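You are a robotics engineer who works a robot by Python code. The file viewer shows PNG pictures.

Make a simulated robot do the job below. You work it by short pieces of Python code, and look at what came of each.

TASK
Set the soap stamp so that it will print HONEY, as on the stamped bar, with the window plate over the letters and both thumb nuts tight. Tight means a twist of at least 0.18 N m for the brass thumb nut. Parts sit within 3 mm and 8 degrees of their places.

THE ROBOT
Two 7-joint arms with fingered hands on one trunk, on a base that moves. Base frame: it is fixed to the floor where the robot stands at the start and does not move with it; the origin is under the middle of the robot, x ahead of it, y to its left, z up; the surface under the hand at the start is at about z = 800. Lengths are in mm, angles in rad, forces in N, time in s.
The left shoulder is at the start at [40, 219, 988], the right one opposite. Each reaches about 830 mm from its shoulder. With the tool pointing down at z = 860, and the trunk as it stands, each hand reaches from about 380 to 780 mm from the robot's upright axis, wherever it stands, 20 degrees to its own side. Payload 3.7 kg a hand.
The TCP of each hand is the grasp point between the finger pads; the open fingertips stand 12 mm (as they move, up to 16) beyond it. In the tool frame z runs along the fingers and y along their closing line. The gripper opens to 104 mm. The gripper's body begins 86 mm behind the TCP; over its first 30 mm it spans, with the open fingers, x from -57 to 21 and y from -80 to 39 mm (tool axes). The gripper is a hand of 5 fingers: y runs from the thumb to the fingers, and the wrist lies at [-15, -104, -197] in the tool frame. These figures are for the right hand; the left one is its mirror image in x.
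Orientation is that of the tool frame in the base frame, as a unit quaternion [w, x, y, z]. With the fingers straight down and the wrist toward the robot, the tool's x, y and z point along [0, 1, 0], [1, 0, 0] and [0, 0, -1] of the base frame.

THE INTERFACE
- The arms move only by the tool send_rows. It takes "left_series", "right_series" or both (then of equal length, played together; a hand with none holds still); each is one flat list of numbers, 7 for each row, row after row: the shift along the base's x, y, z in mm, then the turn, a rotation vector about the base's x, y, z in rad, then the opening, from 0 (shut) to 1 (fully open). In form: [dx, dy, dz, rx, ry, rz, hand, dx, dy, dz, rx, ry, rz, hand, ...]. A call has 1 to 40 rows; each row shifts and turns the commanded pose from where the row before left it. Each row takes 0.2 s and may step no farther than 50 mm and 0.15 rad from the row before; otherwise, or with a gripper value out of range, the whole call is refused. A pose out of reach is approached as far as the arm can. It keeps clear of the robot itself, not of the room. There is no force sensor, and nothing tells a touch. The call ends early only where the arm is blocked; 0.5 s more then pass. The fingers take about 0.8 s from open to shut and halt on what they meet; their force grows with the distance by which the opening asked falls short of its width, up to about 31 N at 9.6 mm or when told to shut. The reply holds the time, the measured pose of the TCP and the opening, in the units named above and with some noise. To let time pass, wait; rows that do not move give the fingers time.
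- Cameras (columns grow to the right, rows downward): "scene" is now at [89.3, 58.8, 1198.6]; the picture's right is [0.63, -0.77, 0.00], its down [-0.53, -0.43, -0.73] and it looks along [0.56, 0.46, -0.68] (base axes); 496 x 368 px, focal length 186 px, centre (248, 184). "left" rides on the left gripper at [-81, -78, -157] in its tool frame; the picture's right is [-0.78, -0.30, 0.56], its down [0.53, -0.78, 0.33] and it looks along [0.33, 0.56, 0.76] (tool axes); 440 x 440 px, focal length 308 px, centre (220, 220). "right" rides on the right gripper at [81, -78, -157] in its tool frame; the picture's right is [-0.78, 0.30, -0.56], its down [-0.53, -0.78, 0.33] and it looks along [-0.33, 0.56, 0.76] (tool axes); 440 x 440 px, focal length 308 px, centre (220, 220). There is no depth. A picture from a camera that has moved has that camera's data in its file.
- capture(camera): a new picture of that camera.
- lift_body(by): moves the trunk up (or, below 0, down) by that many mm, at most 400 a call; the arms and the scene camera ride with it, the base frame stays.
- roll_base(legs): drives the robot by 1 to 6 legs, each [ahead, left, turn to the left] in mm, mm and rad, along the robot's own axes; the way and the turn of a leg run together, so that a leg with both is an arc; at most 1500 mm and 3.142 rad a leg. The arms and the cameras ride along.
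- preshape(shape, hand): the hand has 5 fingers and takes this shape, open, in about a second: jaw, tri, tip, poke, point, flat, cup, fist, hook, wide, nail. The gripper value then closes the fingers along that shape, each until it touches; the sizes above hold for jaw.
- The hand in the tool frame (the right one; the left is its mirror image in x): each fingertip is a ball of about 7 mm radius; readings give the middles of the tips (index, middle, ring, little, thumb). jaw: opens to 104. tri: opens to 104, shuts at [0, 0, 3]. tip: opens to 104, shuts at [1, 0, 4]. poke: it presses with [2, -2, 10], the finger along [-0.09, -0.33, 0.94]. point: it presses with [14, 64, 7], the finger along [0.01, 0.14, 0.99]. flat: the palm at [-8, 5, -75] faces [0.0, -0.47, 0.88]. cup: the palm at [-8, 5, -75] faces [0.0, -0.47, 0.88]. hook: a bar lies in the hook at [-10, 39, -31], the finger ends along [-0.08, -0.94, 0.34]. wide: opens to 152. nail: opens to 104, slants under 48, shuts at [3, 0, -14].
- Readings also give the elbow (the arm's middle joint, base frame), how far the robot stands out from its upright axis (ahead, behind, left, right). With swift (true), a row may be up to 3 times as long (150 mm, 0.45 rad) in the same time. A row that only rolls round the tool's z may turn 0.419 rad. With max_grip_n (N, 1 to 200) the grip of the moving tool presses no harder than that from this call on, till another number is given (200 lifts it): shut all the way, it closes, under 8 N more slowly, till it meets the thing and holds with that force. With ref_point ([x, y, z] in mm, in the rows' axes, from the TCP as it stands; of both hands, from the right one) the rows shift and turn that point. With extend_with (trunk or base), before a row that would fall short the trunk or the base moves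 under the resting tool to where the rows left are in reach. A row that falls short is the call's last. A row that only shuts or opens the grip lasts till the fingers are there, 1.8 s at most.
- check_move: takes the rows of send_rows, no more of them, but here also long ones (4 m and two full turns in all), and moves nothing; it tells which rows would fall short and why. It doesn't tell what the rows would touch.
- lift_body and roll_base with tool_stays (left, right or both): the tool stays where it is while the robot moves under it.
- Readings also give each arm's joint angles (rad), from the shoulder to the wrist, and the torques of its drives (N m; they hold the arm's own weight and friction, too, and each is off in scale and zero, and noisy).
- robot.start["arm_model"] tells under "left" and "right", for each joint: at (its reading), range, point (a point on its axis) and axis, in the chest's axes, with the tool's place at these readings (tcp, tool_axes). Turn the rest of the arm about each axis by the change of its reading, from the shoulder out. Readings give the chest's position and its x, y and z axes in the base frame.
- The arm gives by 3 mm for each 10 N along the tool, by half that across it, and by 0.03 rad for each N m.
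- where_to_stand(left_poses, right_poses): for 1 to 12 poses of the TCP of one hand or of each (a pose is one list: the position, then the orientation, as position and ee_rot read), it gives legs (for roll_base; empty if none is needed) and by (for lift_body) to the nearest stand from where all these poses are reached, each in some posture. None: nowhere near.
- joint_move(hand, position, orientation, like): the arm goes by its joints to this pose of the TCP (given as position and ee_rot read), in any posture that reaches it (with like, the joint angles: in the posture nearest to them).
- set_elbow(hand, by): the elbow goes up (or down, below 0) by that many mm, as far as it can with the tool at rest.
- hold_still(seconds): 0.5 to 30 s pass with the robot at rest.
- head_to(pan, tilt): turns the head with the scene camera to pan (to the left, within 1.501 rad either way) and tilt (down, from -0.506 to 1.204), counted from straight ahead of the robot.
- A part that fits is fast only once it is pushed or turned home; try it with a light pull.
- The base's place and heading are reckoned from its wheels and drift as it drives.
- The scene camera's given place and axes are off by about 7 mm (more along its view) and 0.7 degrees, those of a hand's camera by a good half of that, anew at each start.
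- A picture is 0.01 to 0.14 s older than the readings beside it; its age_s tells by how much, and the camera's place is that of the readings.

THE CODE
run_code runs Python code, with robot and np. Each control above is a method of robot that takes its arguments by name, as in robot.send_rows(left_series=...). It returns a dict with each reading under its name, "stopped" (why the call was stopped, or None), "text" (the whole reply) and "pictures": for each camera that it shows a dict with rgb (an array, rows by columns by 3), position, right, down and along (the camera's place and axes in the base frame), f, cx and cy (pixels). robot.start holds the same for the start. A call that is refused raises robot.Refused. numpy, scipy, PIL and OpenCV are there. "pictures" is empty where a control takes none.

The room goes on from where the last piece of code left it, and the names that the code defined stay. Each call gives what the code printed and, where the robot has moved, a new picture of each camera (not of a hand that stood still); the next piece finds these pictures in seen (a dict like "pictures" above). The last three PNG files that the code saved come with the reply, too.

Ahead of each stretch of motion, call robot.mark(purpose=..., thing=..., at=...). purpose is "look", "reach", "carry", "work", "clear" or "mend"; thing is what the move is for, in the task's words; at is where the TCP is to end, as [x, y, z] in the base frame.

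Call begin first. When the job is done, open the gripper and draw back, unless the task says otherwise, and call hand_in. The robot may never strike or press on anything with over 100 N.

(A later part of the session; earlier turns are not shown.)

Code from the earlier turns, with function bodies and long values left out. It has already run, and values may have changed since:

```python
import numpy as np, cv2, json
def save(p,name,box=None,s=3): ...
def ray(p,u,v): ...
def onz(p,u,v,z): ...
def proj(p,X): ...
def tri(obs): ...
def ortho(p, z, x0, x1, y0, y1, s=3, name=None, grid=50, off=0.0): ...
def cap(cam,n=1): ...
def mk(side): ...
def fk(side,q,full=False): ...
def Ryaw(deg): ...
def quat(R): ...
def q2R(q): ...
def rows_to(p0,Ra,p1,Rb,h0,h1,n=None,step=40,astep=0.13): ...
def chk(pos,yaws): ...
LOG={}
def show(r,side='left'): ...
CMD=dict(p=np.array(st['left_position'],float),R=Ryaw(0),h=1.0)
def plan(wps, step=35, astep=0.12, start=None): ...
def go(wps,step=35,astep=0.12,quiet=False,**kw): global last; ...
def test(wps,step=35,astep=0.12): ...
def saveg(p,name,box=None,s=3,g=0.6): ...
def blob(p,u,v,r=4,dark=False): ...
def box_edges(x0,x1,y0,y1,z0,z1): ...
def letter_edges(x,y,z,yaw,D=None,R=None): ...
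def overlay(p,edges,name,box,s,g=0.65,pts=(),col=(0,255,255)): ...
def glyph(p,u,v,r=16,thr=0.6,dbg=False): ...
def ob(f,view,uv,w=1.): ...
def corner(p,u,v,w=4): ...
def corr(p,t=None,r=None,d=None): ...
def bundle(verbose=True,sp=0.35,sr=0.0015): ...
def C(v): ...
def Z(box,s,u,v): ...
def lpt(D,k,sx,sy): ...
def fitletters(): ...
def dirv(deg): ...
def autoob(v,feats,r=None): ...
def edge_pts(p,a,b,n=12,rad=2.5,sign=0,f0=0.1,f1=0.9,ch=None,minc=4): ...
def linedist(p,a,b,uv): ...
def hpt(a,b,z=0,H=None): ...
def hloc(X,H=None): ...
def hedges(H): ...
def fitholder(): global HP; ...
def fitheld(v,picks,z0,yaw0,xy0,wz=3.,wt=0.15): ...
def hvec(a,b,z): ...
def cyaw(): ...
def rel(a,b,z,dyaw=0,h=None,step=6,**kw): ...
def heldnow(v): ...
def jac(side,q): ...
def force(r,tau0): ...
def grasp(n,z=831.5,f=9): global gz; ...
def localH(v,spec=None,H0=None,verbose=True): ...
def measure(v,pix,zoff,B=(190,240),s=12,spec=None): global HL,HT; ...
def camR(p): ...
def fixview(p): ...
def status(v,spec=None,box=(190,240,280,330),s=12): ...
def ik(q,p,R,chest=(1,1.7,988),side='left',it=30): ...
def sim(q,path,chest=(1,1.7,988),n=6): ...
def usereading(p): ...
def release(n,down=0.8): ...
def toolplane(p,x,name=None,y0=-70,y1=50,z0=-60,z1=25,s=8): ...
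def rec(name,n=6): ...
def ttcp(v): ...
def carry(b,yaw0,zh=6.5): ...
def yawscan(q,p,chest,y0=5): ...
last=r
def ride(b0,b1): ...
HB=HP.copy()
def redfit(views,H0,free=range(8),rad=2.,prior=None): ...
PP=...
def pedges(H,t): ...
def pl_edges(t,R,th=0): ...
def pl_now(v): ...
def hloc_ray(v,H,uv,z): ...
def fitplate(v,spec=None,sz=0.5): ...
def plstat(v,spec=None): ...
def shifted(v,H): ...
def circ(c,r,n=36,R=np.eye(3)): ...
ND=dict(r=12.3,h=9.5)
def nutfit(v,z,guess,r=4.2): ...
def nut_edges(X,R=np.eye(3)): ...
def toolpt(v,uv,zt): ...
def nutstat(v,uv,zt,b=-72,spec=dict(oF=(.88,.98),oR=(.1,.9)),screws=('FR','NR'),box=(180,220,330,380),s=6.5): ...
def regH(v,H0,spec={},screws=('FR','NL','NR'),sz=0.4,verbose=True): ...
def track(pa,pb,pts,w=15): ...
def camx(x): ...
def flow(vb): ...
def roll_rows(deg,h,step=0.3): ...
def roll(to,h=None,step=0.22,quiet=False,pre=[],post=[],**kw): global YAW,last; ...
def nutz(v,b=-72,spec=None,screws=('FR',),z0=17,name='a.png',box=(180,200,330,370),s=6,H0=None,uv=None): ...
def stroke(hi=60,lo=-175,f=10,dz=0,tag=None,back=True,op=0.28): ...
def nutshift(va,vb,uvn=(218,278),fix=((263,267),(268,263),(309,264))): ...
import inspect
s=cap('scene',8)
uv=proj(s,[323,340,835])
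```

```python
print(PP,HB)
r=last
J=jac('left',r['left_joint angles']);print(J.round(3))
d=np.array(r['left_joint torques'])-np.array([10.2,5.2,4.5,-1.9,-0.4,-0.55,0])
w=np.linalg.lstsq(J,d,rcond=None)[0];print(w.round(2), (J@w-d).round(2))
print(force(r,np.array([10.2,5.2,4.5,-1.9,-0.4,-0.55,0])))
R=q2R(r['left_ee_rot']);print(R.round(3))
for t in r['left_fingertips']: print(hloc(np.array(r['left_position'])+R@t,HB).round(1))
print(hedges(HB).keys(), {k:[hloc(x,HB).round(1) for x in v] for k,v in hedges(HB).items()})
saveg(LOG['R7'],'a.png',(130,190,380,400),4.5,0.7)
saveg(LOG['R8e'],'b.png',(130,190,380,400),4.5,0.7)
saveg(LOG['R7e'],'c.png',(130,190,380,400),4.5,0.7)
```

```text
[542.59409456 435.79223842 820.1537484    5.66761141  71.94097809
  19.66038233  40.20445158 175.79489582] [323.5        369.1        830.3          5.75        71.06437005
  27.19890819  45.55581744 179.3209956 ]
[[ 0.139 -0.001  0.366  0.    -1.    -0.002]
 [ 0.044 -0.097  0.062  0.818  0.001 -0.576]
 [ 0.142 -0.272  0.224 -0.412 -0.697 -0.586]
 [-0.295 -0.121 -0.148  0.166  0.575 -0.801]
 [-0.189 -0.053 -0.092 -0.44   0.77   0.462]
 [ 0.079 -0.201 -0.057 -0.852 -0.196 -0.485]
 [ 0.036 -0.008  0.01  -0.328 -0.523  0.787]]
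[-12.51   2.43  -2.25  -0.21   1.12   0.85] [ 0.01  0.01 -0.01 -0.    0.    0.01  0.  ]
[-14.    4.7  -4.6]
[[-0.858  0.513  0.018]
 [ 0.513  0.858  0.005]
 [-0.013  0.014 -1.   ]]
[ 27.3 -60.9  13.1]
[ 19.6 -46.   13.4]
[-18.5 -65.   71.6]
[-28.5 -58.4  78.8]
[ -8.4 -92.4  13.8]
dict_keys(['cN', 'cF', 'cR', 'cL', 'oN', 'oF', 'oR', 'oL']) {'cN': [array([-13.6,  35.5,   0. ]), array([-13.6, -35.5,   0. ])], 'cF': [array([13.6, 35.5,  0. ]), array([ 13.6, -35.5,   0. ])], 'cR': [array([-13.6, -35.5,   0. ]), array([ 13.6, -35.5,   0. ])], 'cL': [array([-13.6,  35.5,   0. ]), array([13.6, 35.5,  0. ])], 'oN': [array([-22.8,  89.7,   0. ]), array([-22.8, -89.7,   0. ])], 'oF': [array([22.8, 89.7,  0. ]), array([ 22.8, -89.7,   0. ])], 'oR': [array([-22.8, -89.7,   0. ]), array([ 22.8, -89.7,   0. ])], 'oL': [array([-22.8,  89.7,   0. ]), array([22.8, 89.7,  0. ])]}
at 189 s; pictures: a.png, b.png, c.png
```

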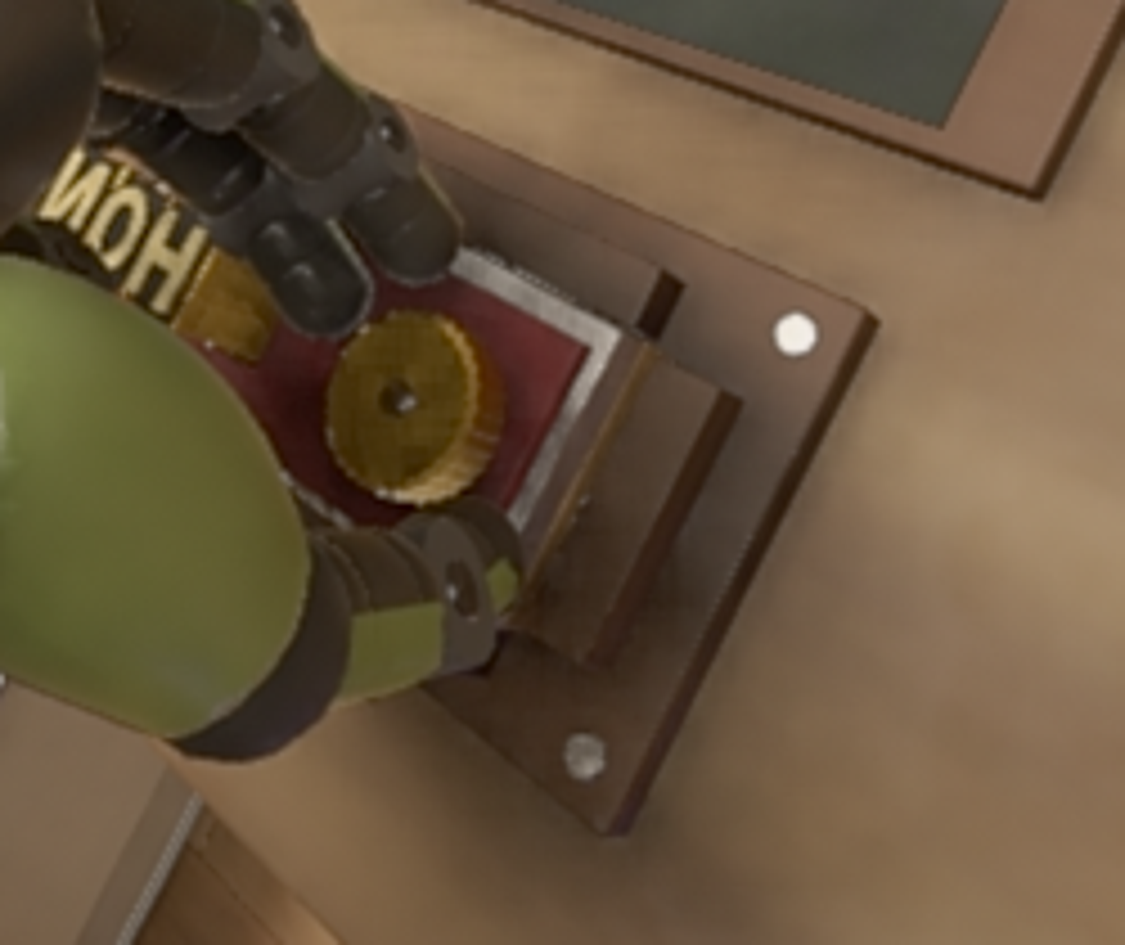

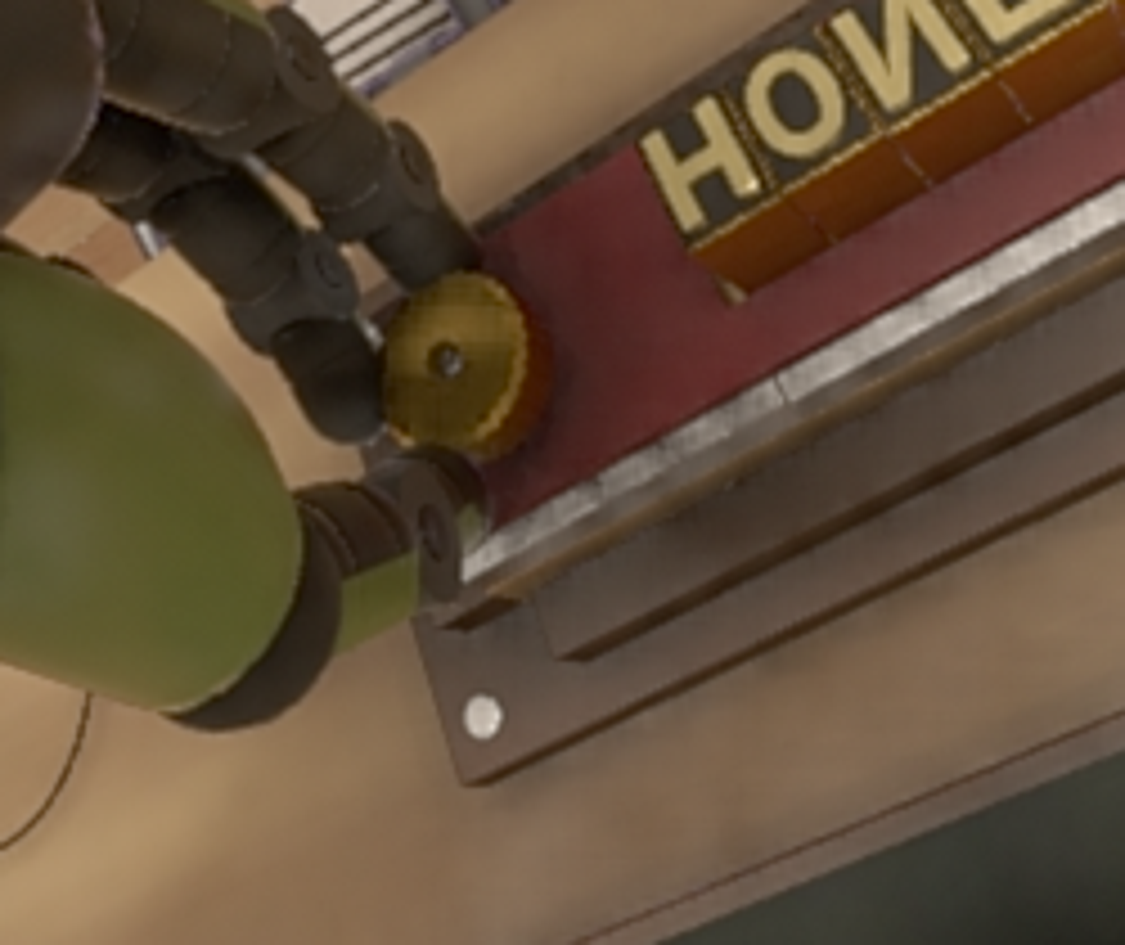

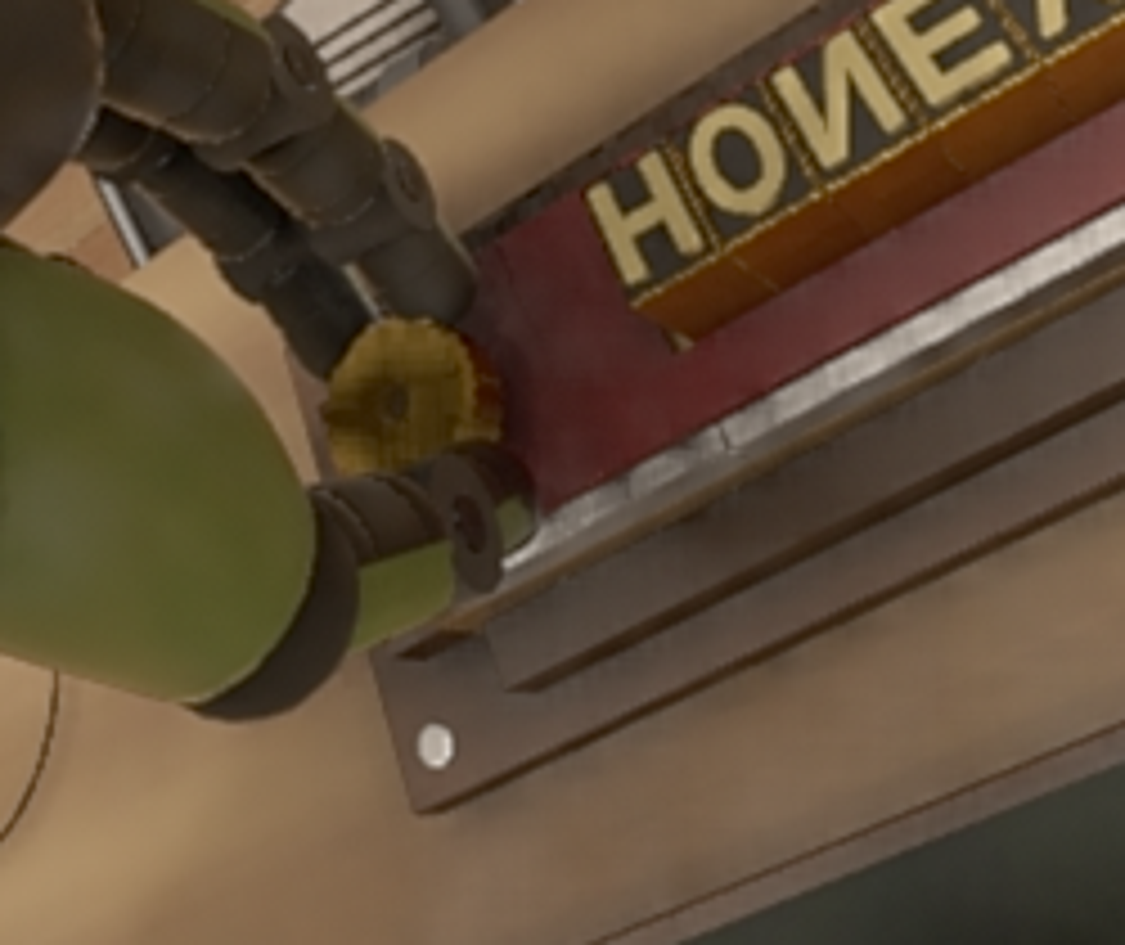

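```python
robot.mark(purpose='mend',thing='right thumb nut',at=[330,297.5,858])
r=go([([331.5,297.2,848],50,0.38,3),([329.5,297.3,857],35,0.38,4)],astep=0.09)
YAW=35
rec('M1',8)
saveg(LOG['M1'],'a.png',(130,190,380,400),4.5,0.7)
```

```text
t 190.1 stopped None pos [330.0, 298.2, 859.9] yaw 35.3 zax [ 0.     0.004 -1.   ] w 37.2
 tips [[-8.9, 26.9, 3.5], [10.4, 23.3, 3.2], [24.1, -6.9, -54.9], [36.0, -7.4, -62.3], [0.4, -26.8, 2.9]] 
 q [-0.494, 2.173, 0.599, 2.335, 1.306, -1.34, 1.824] elbow [72.5, 474.2, 1147.8] 
 tau [8.1, 8.96, 5.89, -2.14, -0.6, -0.09, 0.06] chest [-71.2, 1.6, 987.1] base [-71.8, 0.2, -0.002]
at 190 s; pictures: scene, left, a.png
```

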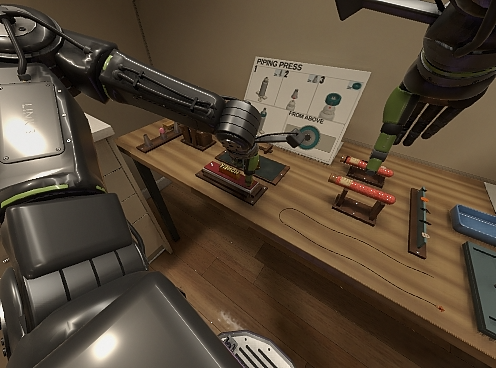

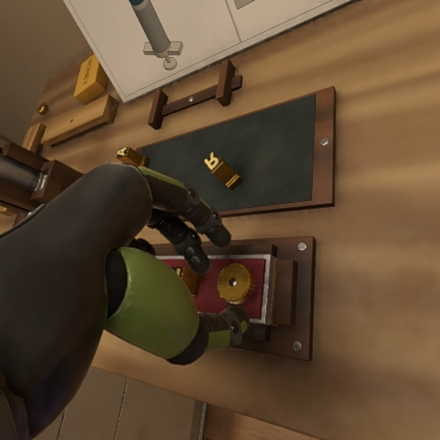

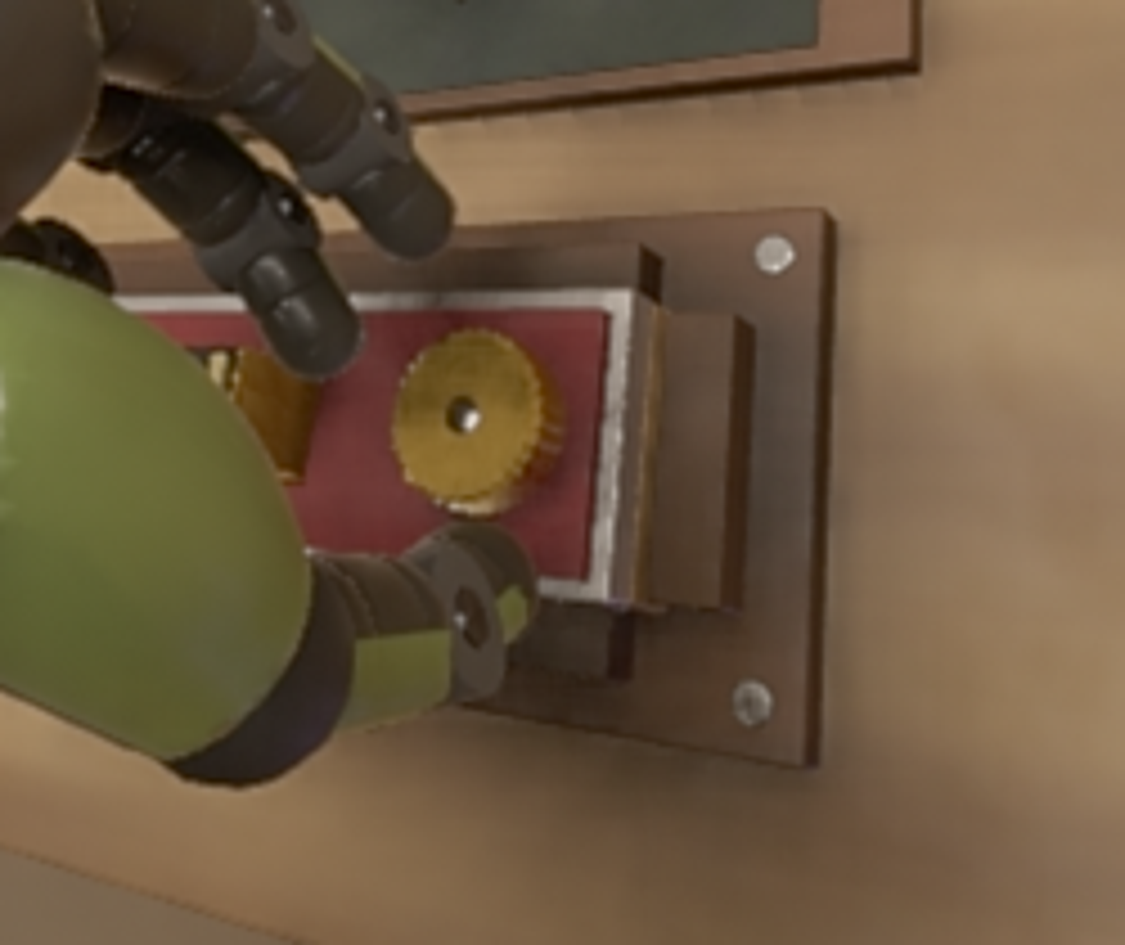

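```python
H=regH('M1',HB,dict(oF=(.7,.98),oR=(.1,.9)),('FR','NR'))
p=C('M1')
uv=(130+463/4.5-0.5,190+413/4.5-0.5)
for z in (12.5,13.5,14.5,15.5):
    X=onz(p,*uv,H[2]+z);print(z,hloc(X,H).round(2),X.round(2))
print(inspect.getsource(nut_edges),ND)
X=hpt(0,-72,13,H)
overlay(p,nut_edges(X)+list(hedges(H).values()),'a.png',(190,230,330,370),7)
saveg(LOG['M1'],'b.png',(205,255,265,315),16,0.7)
```

```text
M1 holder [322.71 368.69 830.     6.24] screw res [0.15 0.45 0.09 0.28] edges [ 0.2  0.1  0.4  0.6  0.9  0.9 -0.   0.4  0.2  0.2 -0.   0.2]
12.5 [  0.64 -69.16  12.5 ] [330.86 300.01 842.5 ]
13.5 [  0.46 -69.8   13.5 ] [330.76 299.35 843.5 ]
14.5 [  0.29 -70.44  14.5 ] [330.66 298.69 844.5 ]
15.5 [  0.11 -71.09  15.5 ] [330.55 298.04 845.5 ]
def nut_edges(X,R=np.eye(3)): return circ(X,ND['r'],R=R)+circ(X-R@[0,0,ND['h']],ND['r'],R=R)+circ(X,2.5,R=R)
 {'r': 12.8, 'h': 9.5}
at 190 s; pictures: a.png, b.png
```

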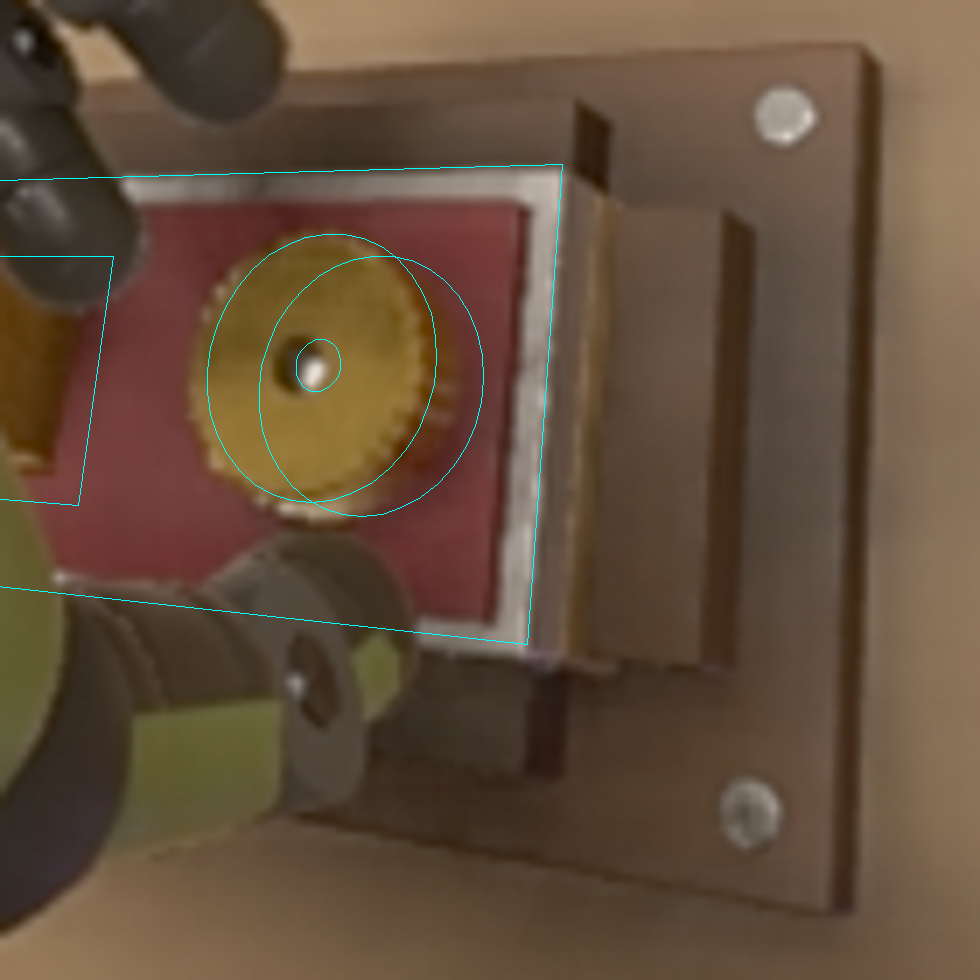

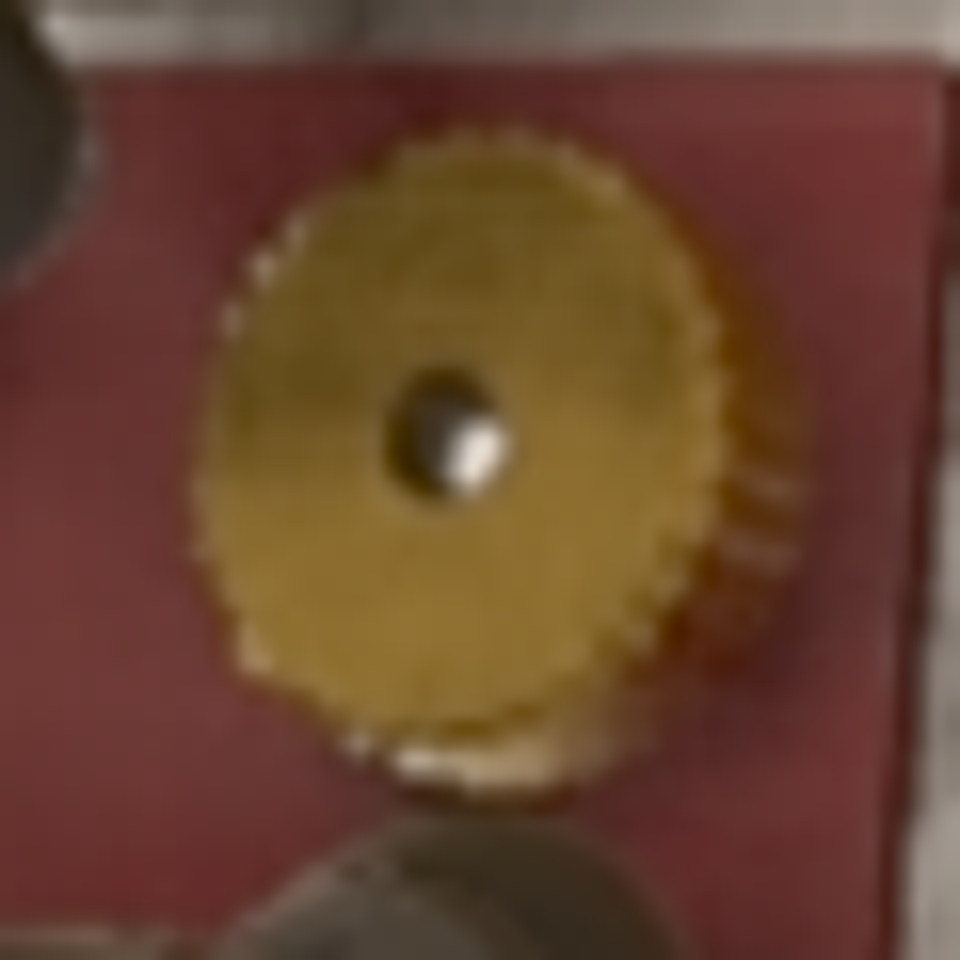

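```python
robot.mark(purpose='work',thing='right thumb nut',at=[330.4,297.7,846])
r=go([([329.7,296.9,843.6],30,0.34,5)],quiet=True);YAW=30
print(r['left_position'],r['left_joint torques'])
r=go([(None,None,0.0)],max_grip_n=20)
rec('M2',6)
t0=np.array(r['left_joint torques'])
r=roll(10,0,0.09)
rec('M3',6)
saveg(LOG['M2'],'a.png',(170,225,300,335),8,0.7)
saveg(LOG['M3'],'b.png',(170,225,300,335),8,0.7)
```

```text
[330.6, 297.0, 845.5] [8.63, 7.74, 5.65, -1.83, -0.59, 0.02, -0.05]
t 192.0 stopped None pos [332.5, 296.8, 845.5] yaw 30.0 zax [ 0.003  0.001 -1.   ] w 19.3
 tips [[-8.8, 12.7, 5.0], [9.6, 15.3, 3.7], [24.1, -6.9, -54.9], [36.0, -7.4, -62.3], [0.1, -24.4, 2.6]] 
 q [-0.508, 2.131, 0.571, 2.349, 1.239, -1.283, 1.752] elbow [68.5, 479.2, 1134.5] 
 tau [8.3, 8.44, 5.78, -1.59, -0.27, -0.1, -0.03] chest [-70.9, 1.6, 987.1] base [-71.6, 0.2, -0.002]
t 193.3 stopped None pos [332.0, 296.4, 845.5] yaw 10.1 zax [ 0.005  0.003 -1.   ] w 15.9
 tips [[-8.1, 12.6, 4.4], [9.6, 11.8, 2.9], [25.1, -6.1, -63.2], [36.2, -7.1, -69.0], [-4.2, -18.9, 2.8]] 
 q [-0.419, 1.957, 0.504, 2.354, 1.216, -1.129, 1.316] elbow [36.8, 509.9, 1098.5] 
 tau [7.29, 9.5, 6.0, -0.51, -0.05, 0.37, -0.1] chest [-71.0, 2.0, 987.1] base [-71.6, 0.2, -0.002]
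at 193 s; pictures: scene, left, a.png, b.png
```

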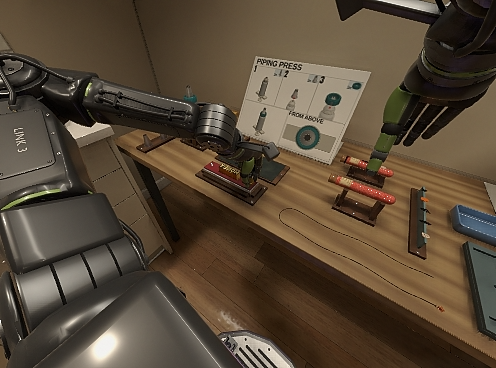

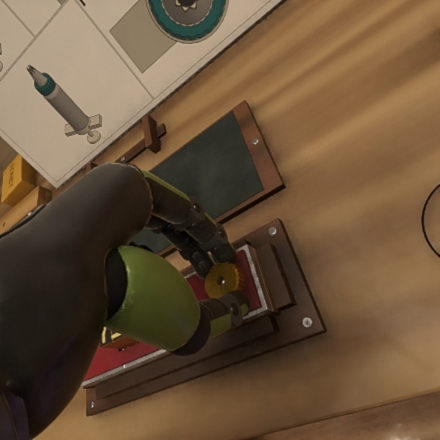

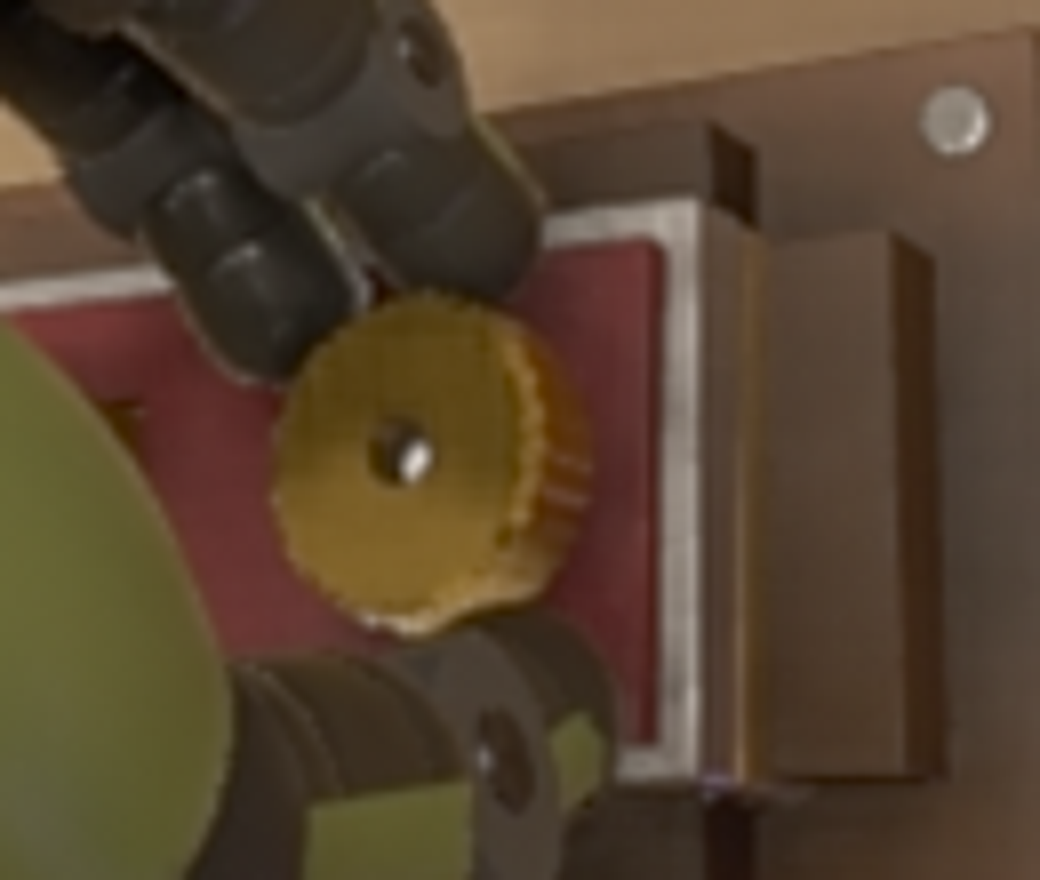

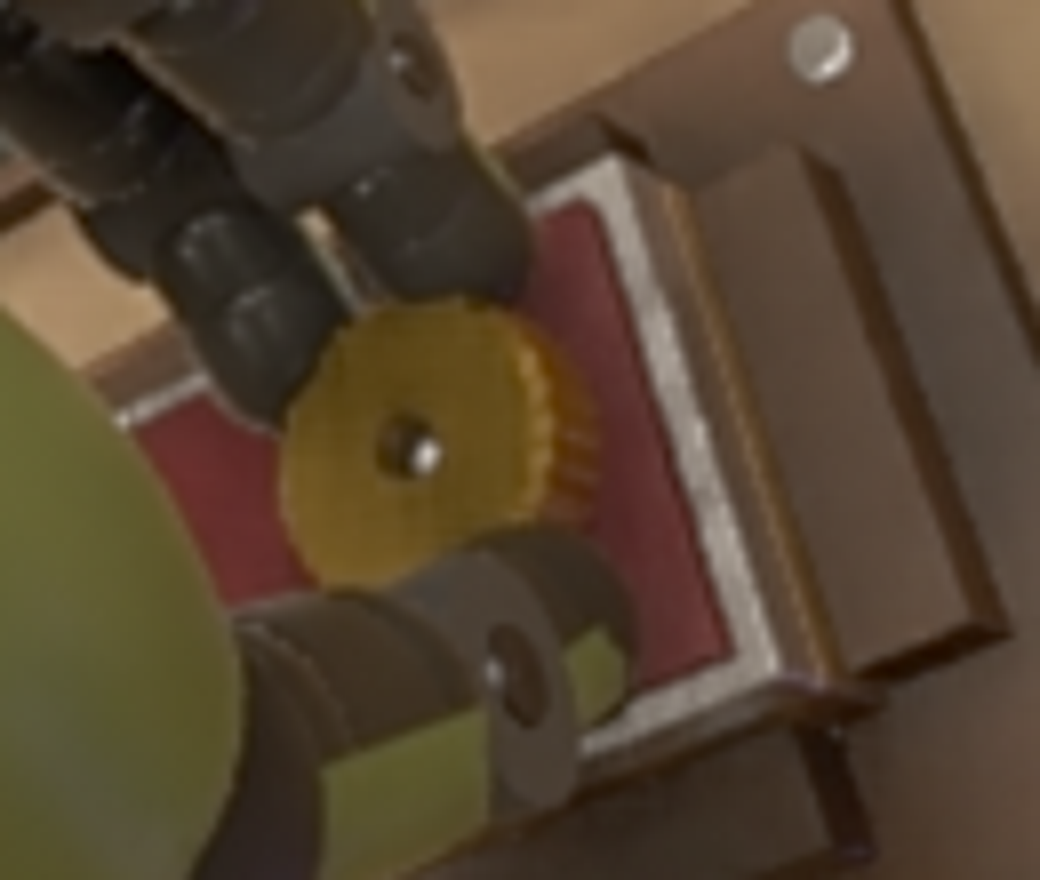

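```python
def taus(n=10):
    rs=[robot.capture(camera='left') for i in range(n)]
    if 'left_joint torques' in rs[0]:
        T=np.array([x['left_joint torques'] for x in rs]);return T.mean(0).round(3),T.std(0).round(3)
    return list(rs[0].keys())
print(taus())
r=roll(-8,0,0.08)
rec('M4',6);print(taus())
saveg(LOG['M4'],'b.png',(170,225,300,335),8,0.7)
```

```text
['stopped', 'text', 'taken', 'pictures']
t 194.5 stopped None pos [330.0, 295.4, 845.6] yaw -7.5 zax [ 0.005 -0.003 -1.   ] w 14.3
 tips [[-9.8, 10.5, 3.7], [9.3, 13.1, 2.9], [25.2, -4.4, -65.4], [36.7, -6.5, -70.5], [-5.3, -17.8, 3.4]] 
 q [-0.353, 1.822, 0.461, 2.304, 1.337, -1.007, 0.852] elbow [13.0, 524.1, 1066.2] 
 tau [6.05, 10.91, 5.59, -1.47, -0.32, -0.43, -0.37] chest [-71.0, 1.2, 987.1] base [-71.6, 0.1, -0.002]
['stopped', 'text', 'taken', 'pictures']
at 195 s; pictures: scene, left, b.png
```

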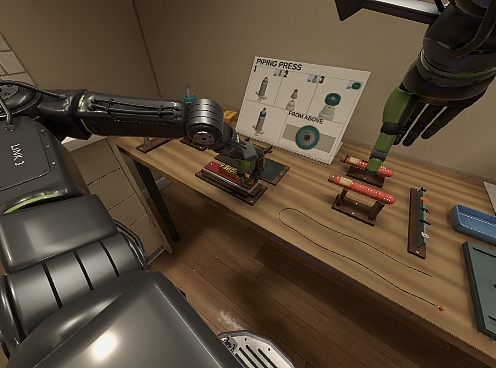

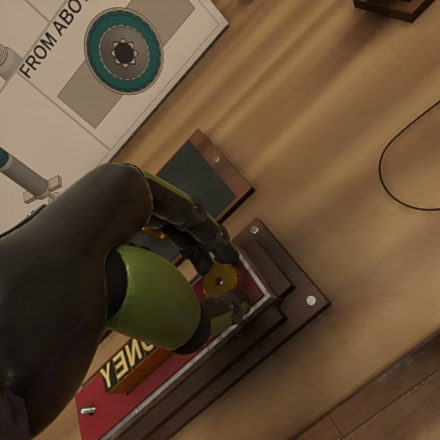

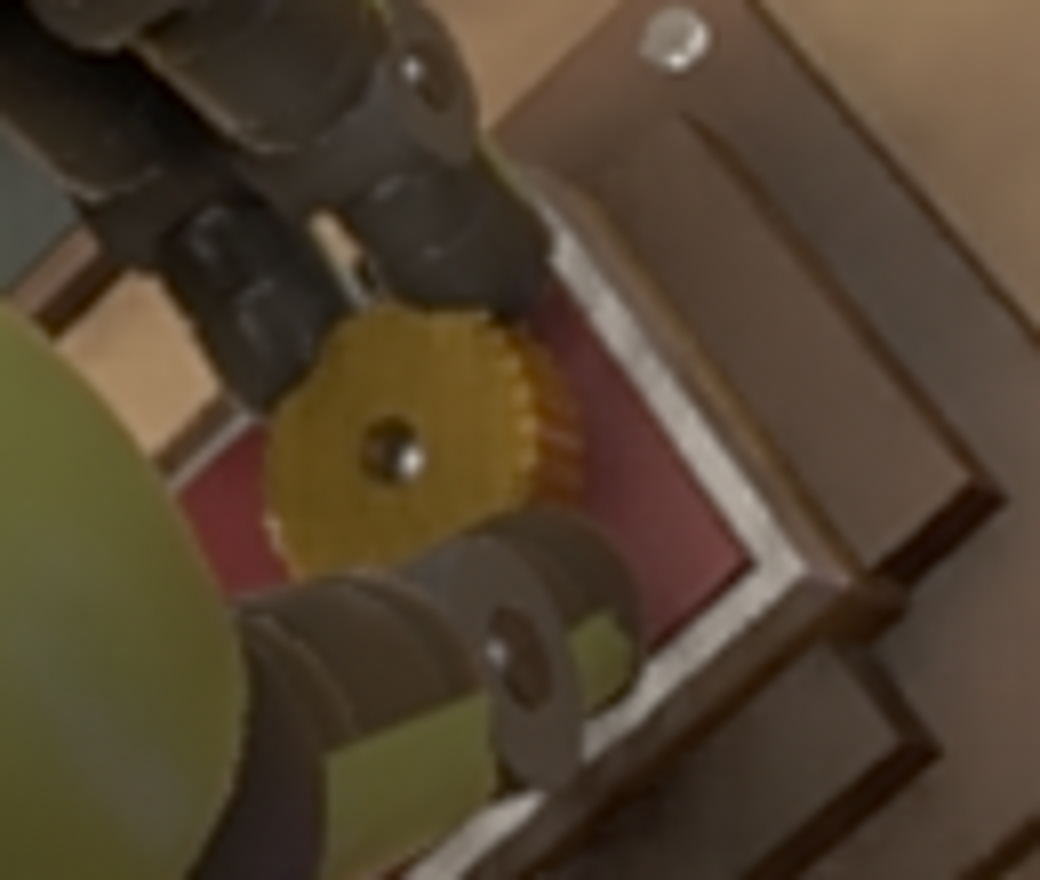

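```python
saveg(LOG['M1'],'a.png',(10,50,130,160),8,0.7)
for v,uv in [('M1',(42,108)),('M0',(116,4.5)),('L49',(105,21))]:
    p=C(v)
    print(v,onz(p,*uv,807).round(1),p['position'].round(0))
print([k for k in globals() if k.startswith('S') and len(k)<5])
print(robot.start['text'][:1500])
```

```text
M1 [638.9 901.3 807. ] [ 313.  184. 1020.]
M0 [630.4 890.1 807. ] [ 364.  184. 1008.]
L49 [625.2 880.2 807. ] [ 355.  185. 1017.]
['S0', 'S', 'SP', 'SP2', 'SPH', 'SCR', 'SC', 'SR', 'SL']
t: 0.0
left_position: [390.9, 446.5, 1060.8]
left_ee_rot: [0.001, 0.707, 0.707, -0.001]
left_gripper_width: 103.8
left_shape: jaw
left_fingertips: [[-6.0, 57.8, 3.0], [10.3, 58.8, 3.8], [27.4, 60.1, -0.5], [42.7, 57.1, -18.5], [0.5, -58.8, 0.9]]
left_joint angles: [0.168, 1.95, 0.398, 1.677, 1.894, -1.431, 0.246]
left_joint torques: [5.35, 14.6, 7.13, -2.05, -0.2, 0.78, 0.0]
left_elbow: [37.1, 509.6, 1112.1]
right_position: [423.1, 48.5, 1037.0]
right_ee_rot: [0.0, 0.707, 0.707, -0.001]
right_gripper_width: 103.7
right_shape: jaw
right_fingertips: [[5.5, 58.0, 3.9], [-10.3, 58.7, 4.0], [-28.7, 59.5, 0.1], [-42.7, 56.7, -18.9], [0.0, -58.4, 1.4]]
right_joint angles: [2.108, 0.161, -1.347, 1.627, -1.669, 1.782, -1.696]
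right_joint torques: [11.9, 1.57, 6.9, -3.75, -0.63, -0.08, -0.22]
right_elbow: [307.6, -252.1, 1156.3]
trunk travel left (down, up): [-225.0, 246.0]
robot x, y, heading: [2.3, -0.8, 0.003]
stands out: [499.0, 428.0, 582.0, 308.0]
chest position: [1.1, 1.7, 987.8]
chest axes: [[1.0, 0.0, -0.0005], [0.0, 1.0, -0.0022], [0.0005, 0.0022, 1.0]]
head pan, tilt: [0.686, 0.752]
at 195 s; pictures: a.png
```

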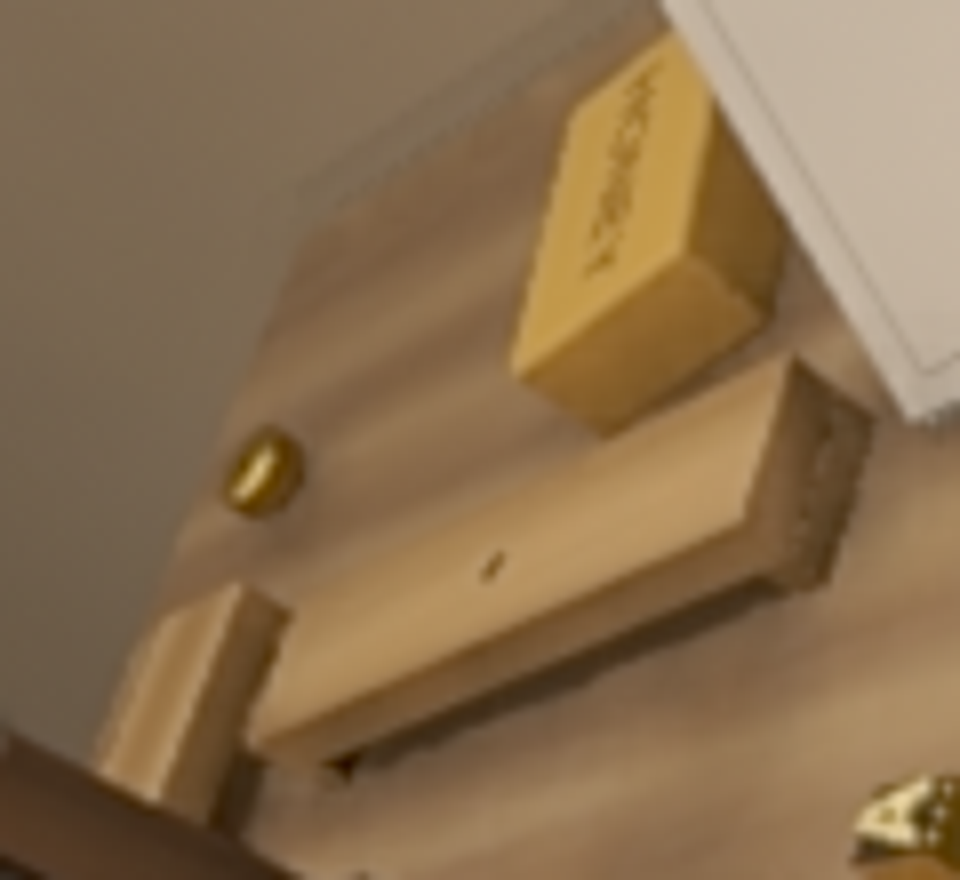

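```python
test([([330,296,875],-8,0.4),([400,350,980],10,0.4),([500,440,1050],20,0.4)])
for yaw in (10,25,40):
    print(yaw,robot.where_to_stand(left_poses=[[632,893,813]+list(quat(Ryaw(yaw))),[632,893,880]+list(quat(Ryaw(yaw)))])['text'][:300])
for k in ['S0','S']:
    print(k,type(globals()[k]), list(globals()[k].keys()) if isinstance(globals()[k],dict) else '')
save(robot.start['pictures']['scene'],'a.png',None,2.2)
```

```text
10 every row is in reach
left fingertips at the last pose, as now bent (base frame): [[514.0, 435.0, 1047.0], [510.0, 453.0, 1048.0], [488.0, 462.0, 1116.0], [482.0, 472.0, 1121.0], [486.0, 429.0, 1048.0]]
10 legs: [[300.0, 300.0, 0.0]]
by: 100.0
25 legs: [[225.0, 300.0, 0.0]]
by: 0.0
40 legs: [[225.0, 300.0, 0.0]]
by: 0.0
S0 <class 'dict'> ['position', 'right', 'down', 'along', 'f', 'cx', 'cy', 'age_s', 'rgb']
S <class 'dict'> ['position', 'right', 'down', 'along', 'f', 'cx', 'cy', 'age_s', 'rgb']
at 195 s; pictures: scene, a.png
```

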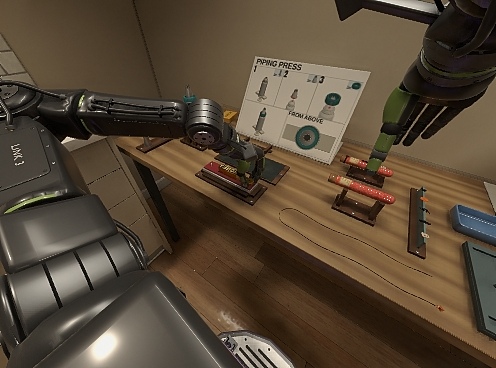

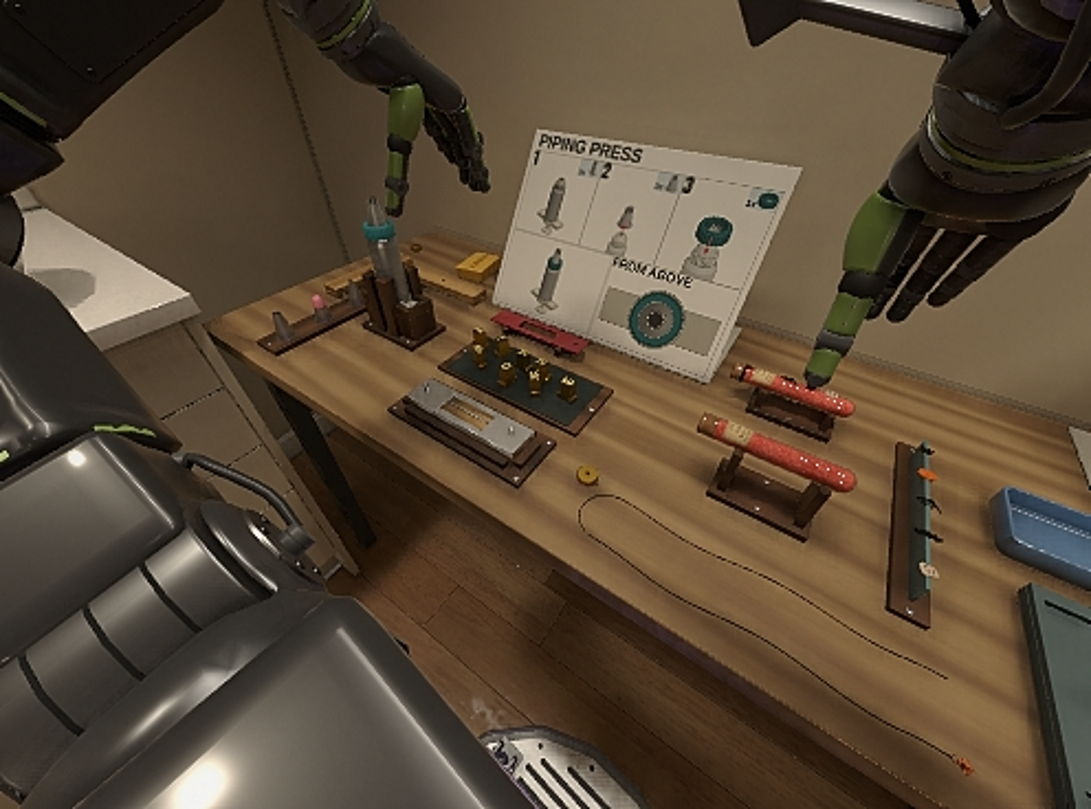

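```python
for bx,by in [(0,420),(40,370),(60,380),(90,350)]:
    for yaw in (20,30):
        x,y=632-bx-71.6,893-by
        rows,_=plan([([330,296,875],-8,0.4),([400,350,980],10,0.4),([480,440,1050],20,0.4),([x-20,y-10,900],yaw,0.4),([x+15,y+10,812],yaw,0.4)],step=50)
        print(bx,by,yaw,robot.check_move(left_series=rows)['text'].split('\n')[0][:200])
q=sim(last['left_joint angles'],[([330,296,875],-8),([400,350,980],10),([480,440,1050],20),([500,505,900],25),([520,520,813],25)],chest=(-71,1.5,987))
```

```text
0 420 20 every row is in reach
0 420 30 every row is in reach
40 370 20 every row is in reach
40 370 30 every row is in reach
60 380 20 every row is in reach
60 380 30 every row is in reach
90 350 20 every row is in reach
90 350 30 every row is in reach
[330, 296, 875] -8 q [-0.29  1.83  0.5   2.27  1.45 -1.06  0.78] elbow [  11.  522. 1071.] wrist [ 229.  325. 1072.] err 0.1
[400, 350, 980] 10 q [-0.31  2.11  0.6   1.86  1.68 -1.16  0.81] elbow [  37.  485. 1148.] wrist [ 295.  347. 1177.] err 0.0
[480, 440, 1050] 20 q [-0.52  2.31  0.68  1.22  1.85 -1.22  0.52] elbow [  94.  444. 1174.] wrist [ 377.  418. 1247.] err 0.0
[500, 505, 900] 25 q [-0.73  2.17  0.56  1.28  1.7  -0.91  0.64] elbow [ 106.  474. 1118.] wrist [ 399.  474. 1097.] err 0.0
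[520, 520, 813] 25 q [-0.96  2.19  0.56  1.2   1.69 -0.71  0.65] elbow [ 136.  470. 1086.] wrist [ 419.  489. 1010.] err 0.0
at 195 s; pictures: scene
```

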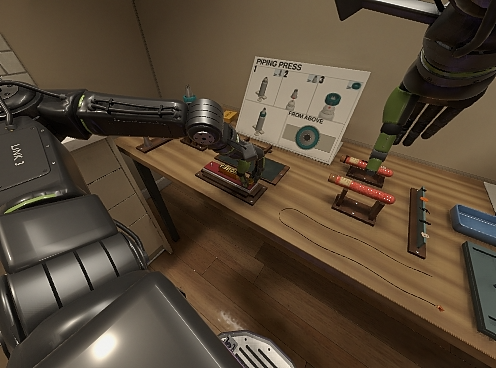

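```python
robot.mark(purpose='clear',thing='right thumb nut',at=[332,298,880])
rows=[0,0,0,0,0,0,0.36]
r=go([(None,None,0.36),([330,297,856],None,0.38,7),([334,299,885],None,0.4,16)],quiet=True)
rec('M5',6)
robot.mark(purpose='reach',thing='second thumb nut',at=[582,840,1050])
r=go([([400,350,985],8,0.4),([500,460,1050],20,0.4)],step=40)
rec('M6',4)
saveg(LOG['M5'],'a.png',(60,200,360,440),3.5,0.7)
```

```text
t 199.4 stopped None pos [499.4, 460.9, 1053.5] yaw 19.8 zax [ 0.007 -0.    -1.   ] w 42.0
 tips [[-8.5, 27.4, 3.2], [8.7, 28.2, 3.7], [25.1, -6.3, -55.1], [36.9, -8.7, -62.2], [-0.6, -27.1, 3.2]] 
 q [-0.597, 2.347, 0.71, 1.066, 1.892, -1.215, 0.415] elbow [111.8, 434.0, 1167.5] 
 tau [13.07, 9.7, 5.52, -2.62, -0.34, 0.86, 0.06] chest [-70.6, 2.6, 986.4] base [-71.7, 0.2, -0.002]
at 199 s; pictures: scene, left, a.png
```

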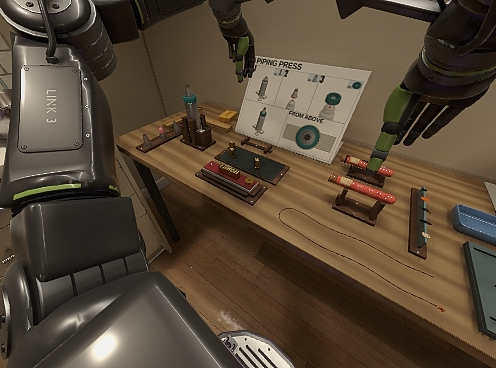

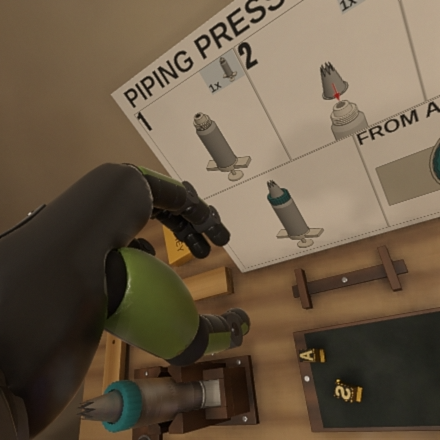

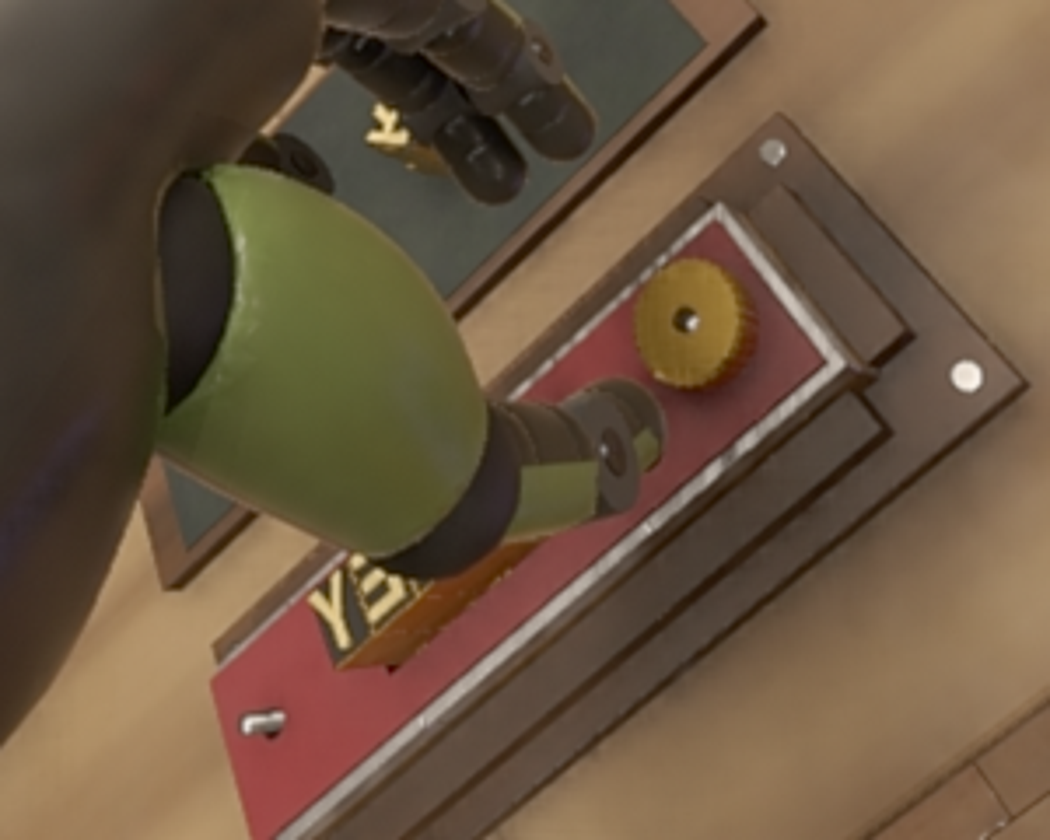

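```python
SREF=cap('scene',12)
uv=proj(SREF,[323,369,835])
saveg(SREF,'a.png',(int(uv[0])-45,int(uv[1])-35,int(uv[0])+45,int(uv[1])+35),11,0.7)
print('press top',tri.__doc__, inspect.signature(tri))
b0=last['robot x, y, heading']
robot.mark(purpose='reach',thing='second thumb nut',at=[582,840,1050])
r=robot.roll_base(legs=[[82,380,0]]);last=r
ride(b0,r['robot x, y, heading']);show(r);print(CMD['p'],r['right_position'])
rec('M7',6)
SN=cap('scene',8)
```

```text
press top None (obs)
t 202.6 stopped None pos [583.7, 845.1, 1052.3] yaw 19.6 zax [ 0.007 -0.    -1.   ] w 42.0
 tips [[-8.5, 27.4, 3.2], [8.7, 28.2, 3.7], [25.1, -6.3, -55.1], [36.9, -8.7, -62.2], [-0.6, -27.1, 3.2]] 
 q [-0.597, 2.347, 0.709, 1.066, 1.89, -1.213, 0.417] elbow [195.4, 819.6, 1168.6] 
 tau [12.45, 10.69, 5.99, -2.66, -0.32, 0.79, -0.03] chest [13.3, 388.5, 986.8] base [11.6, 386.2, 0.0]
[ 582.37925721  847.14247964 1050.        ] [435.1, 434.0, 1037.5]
at 203 s; pictures: scene, right, left, a.png
```

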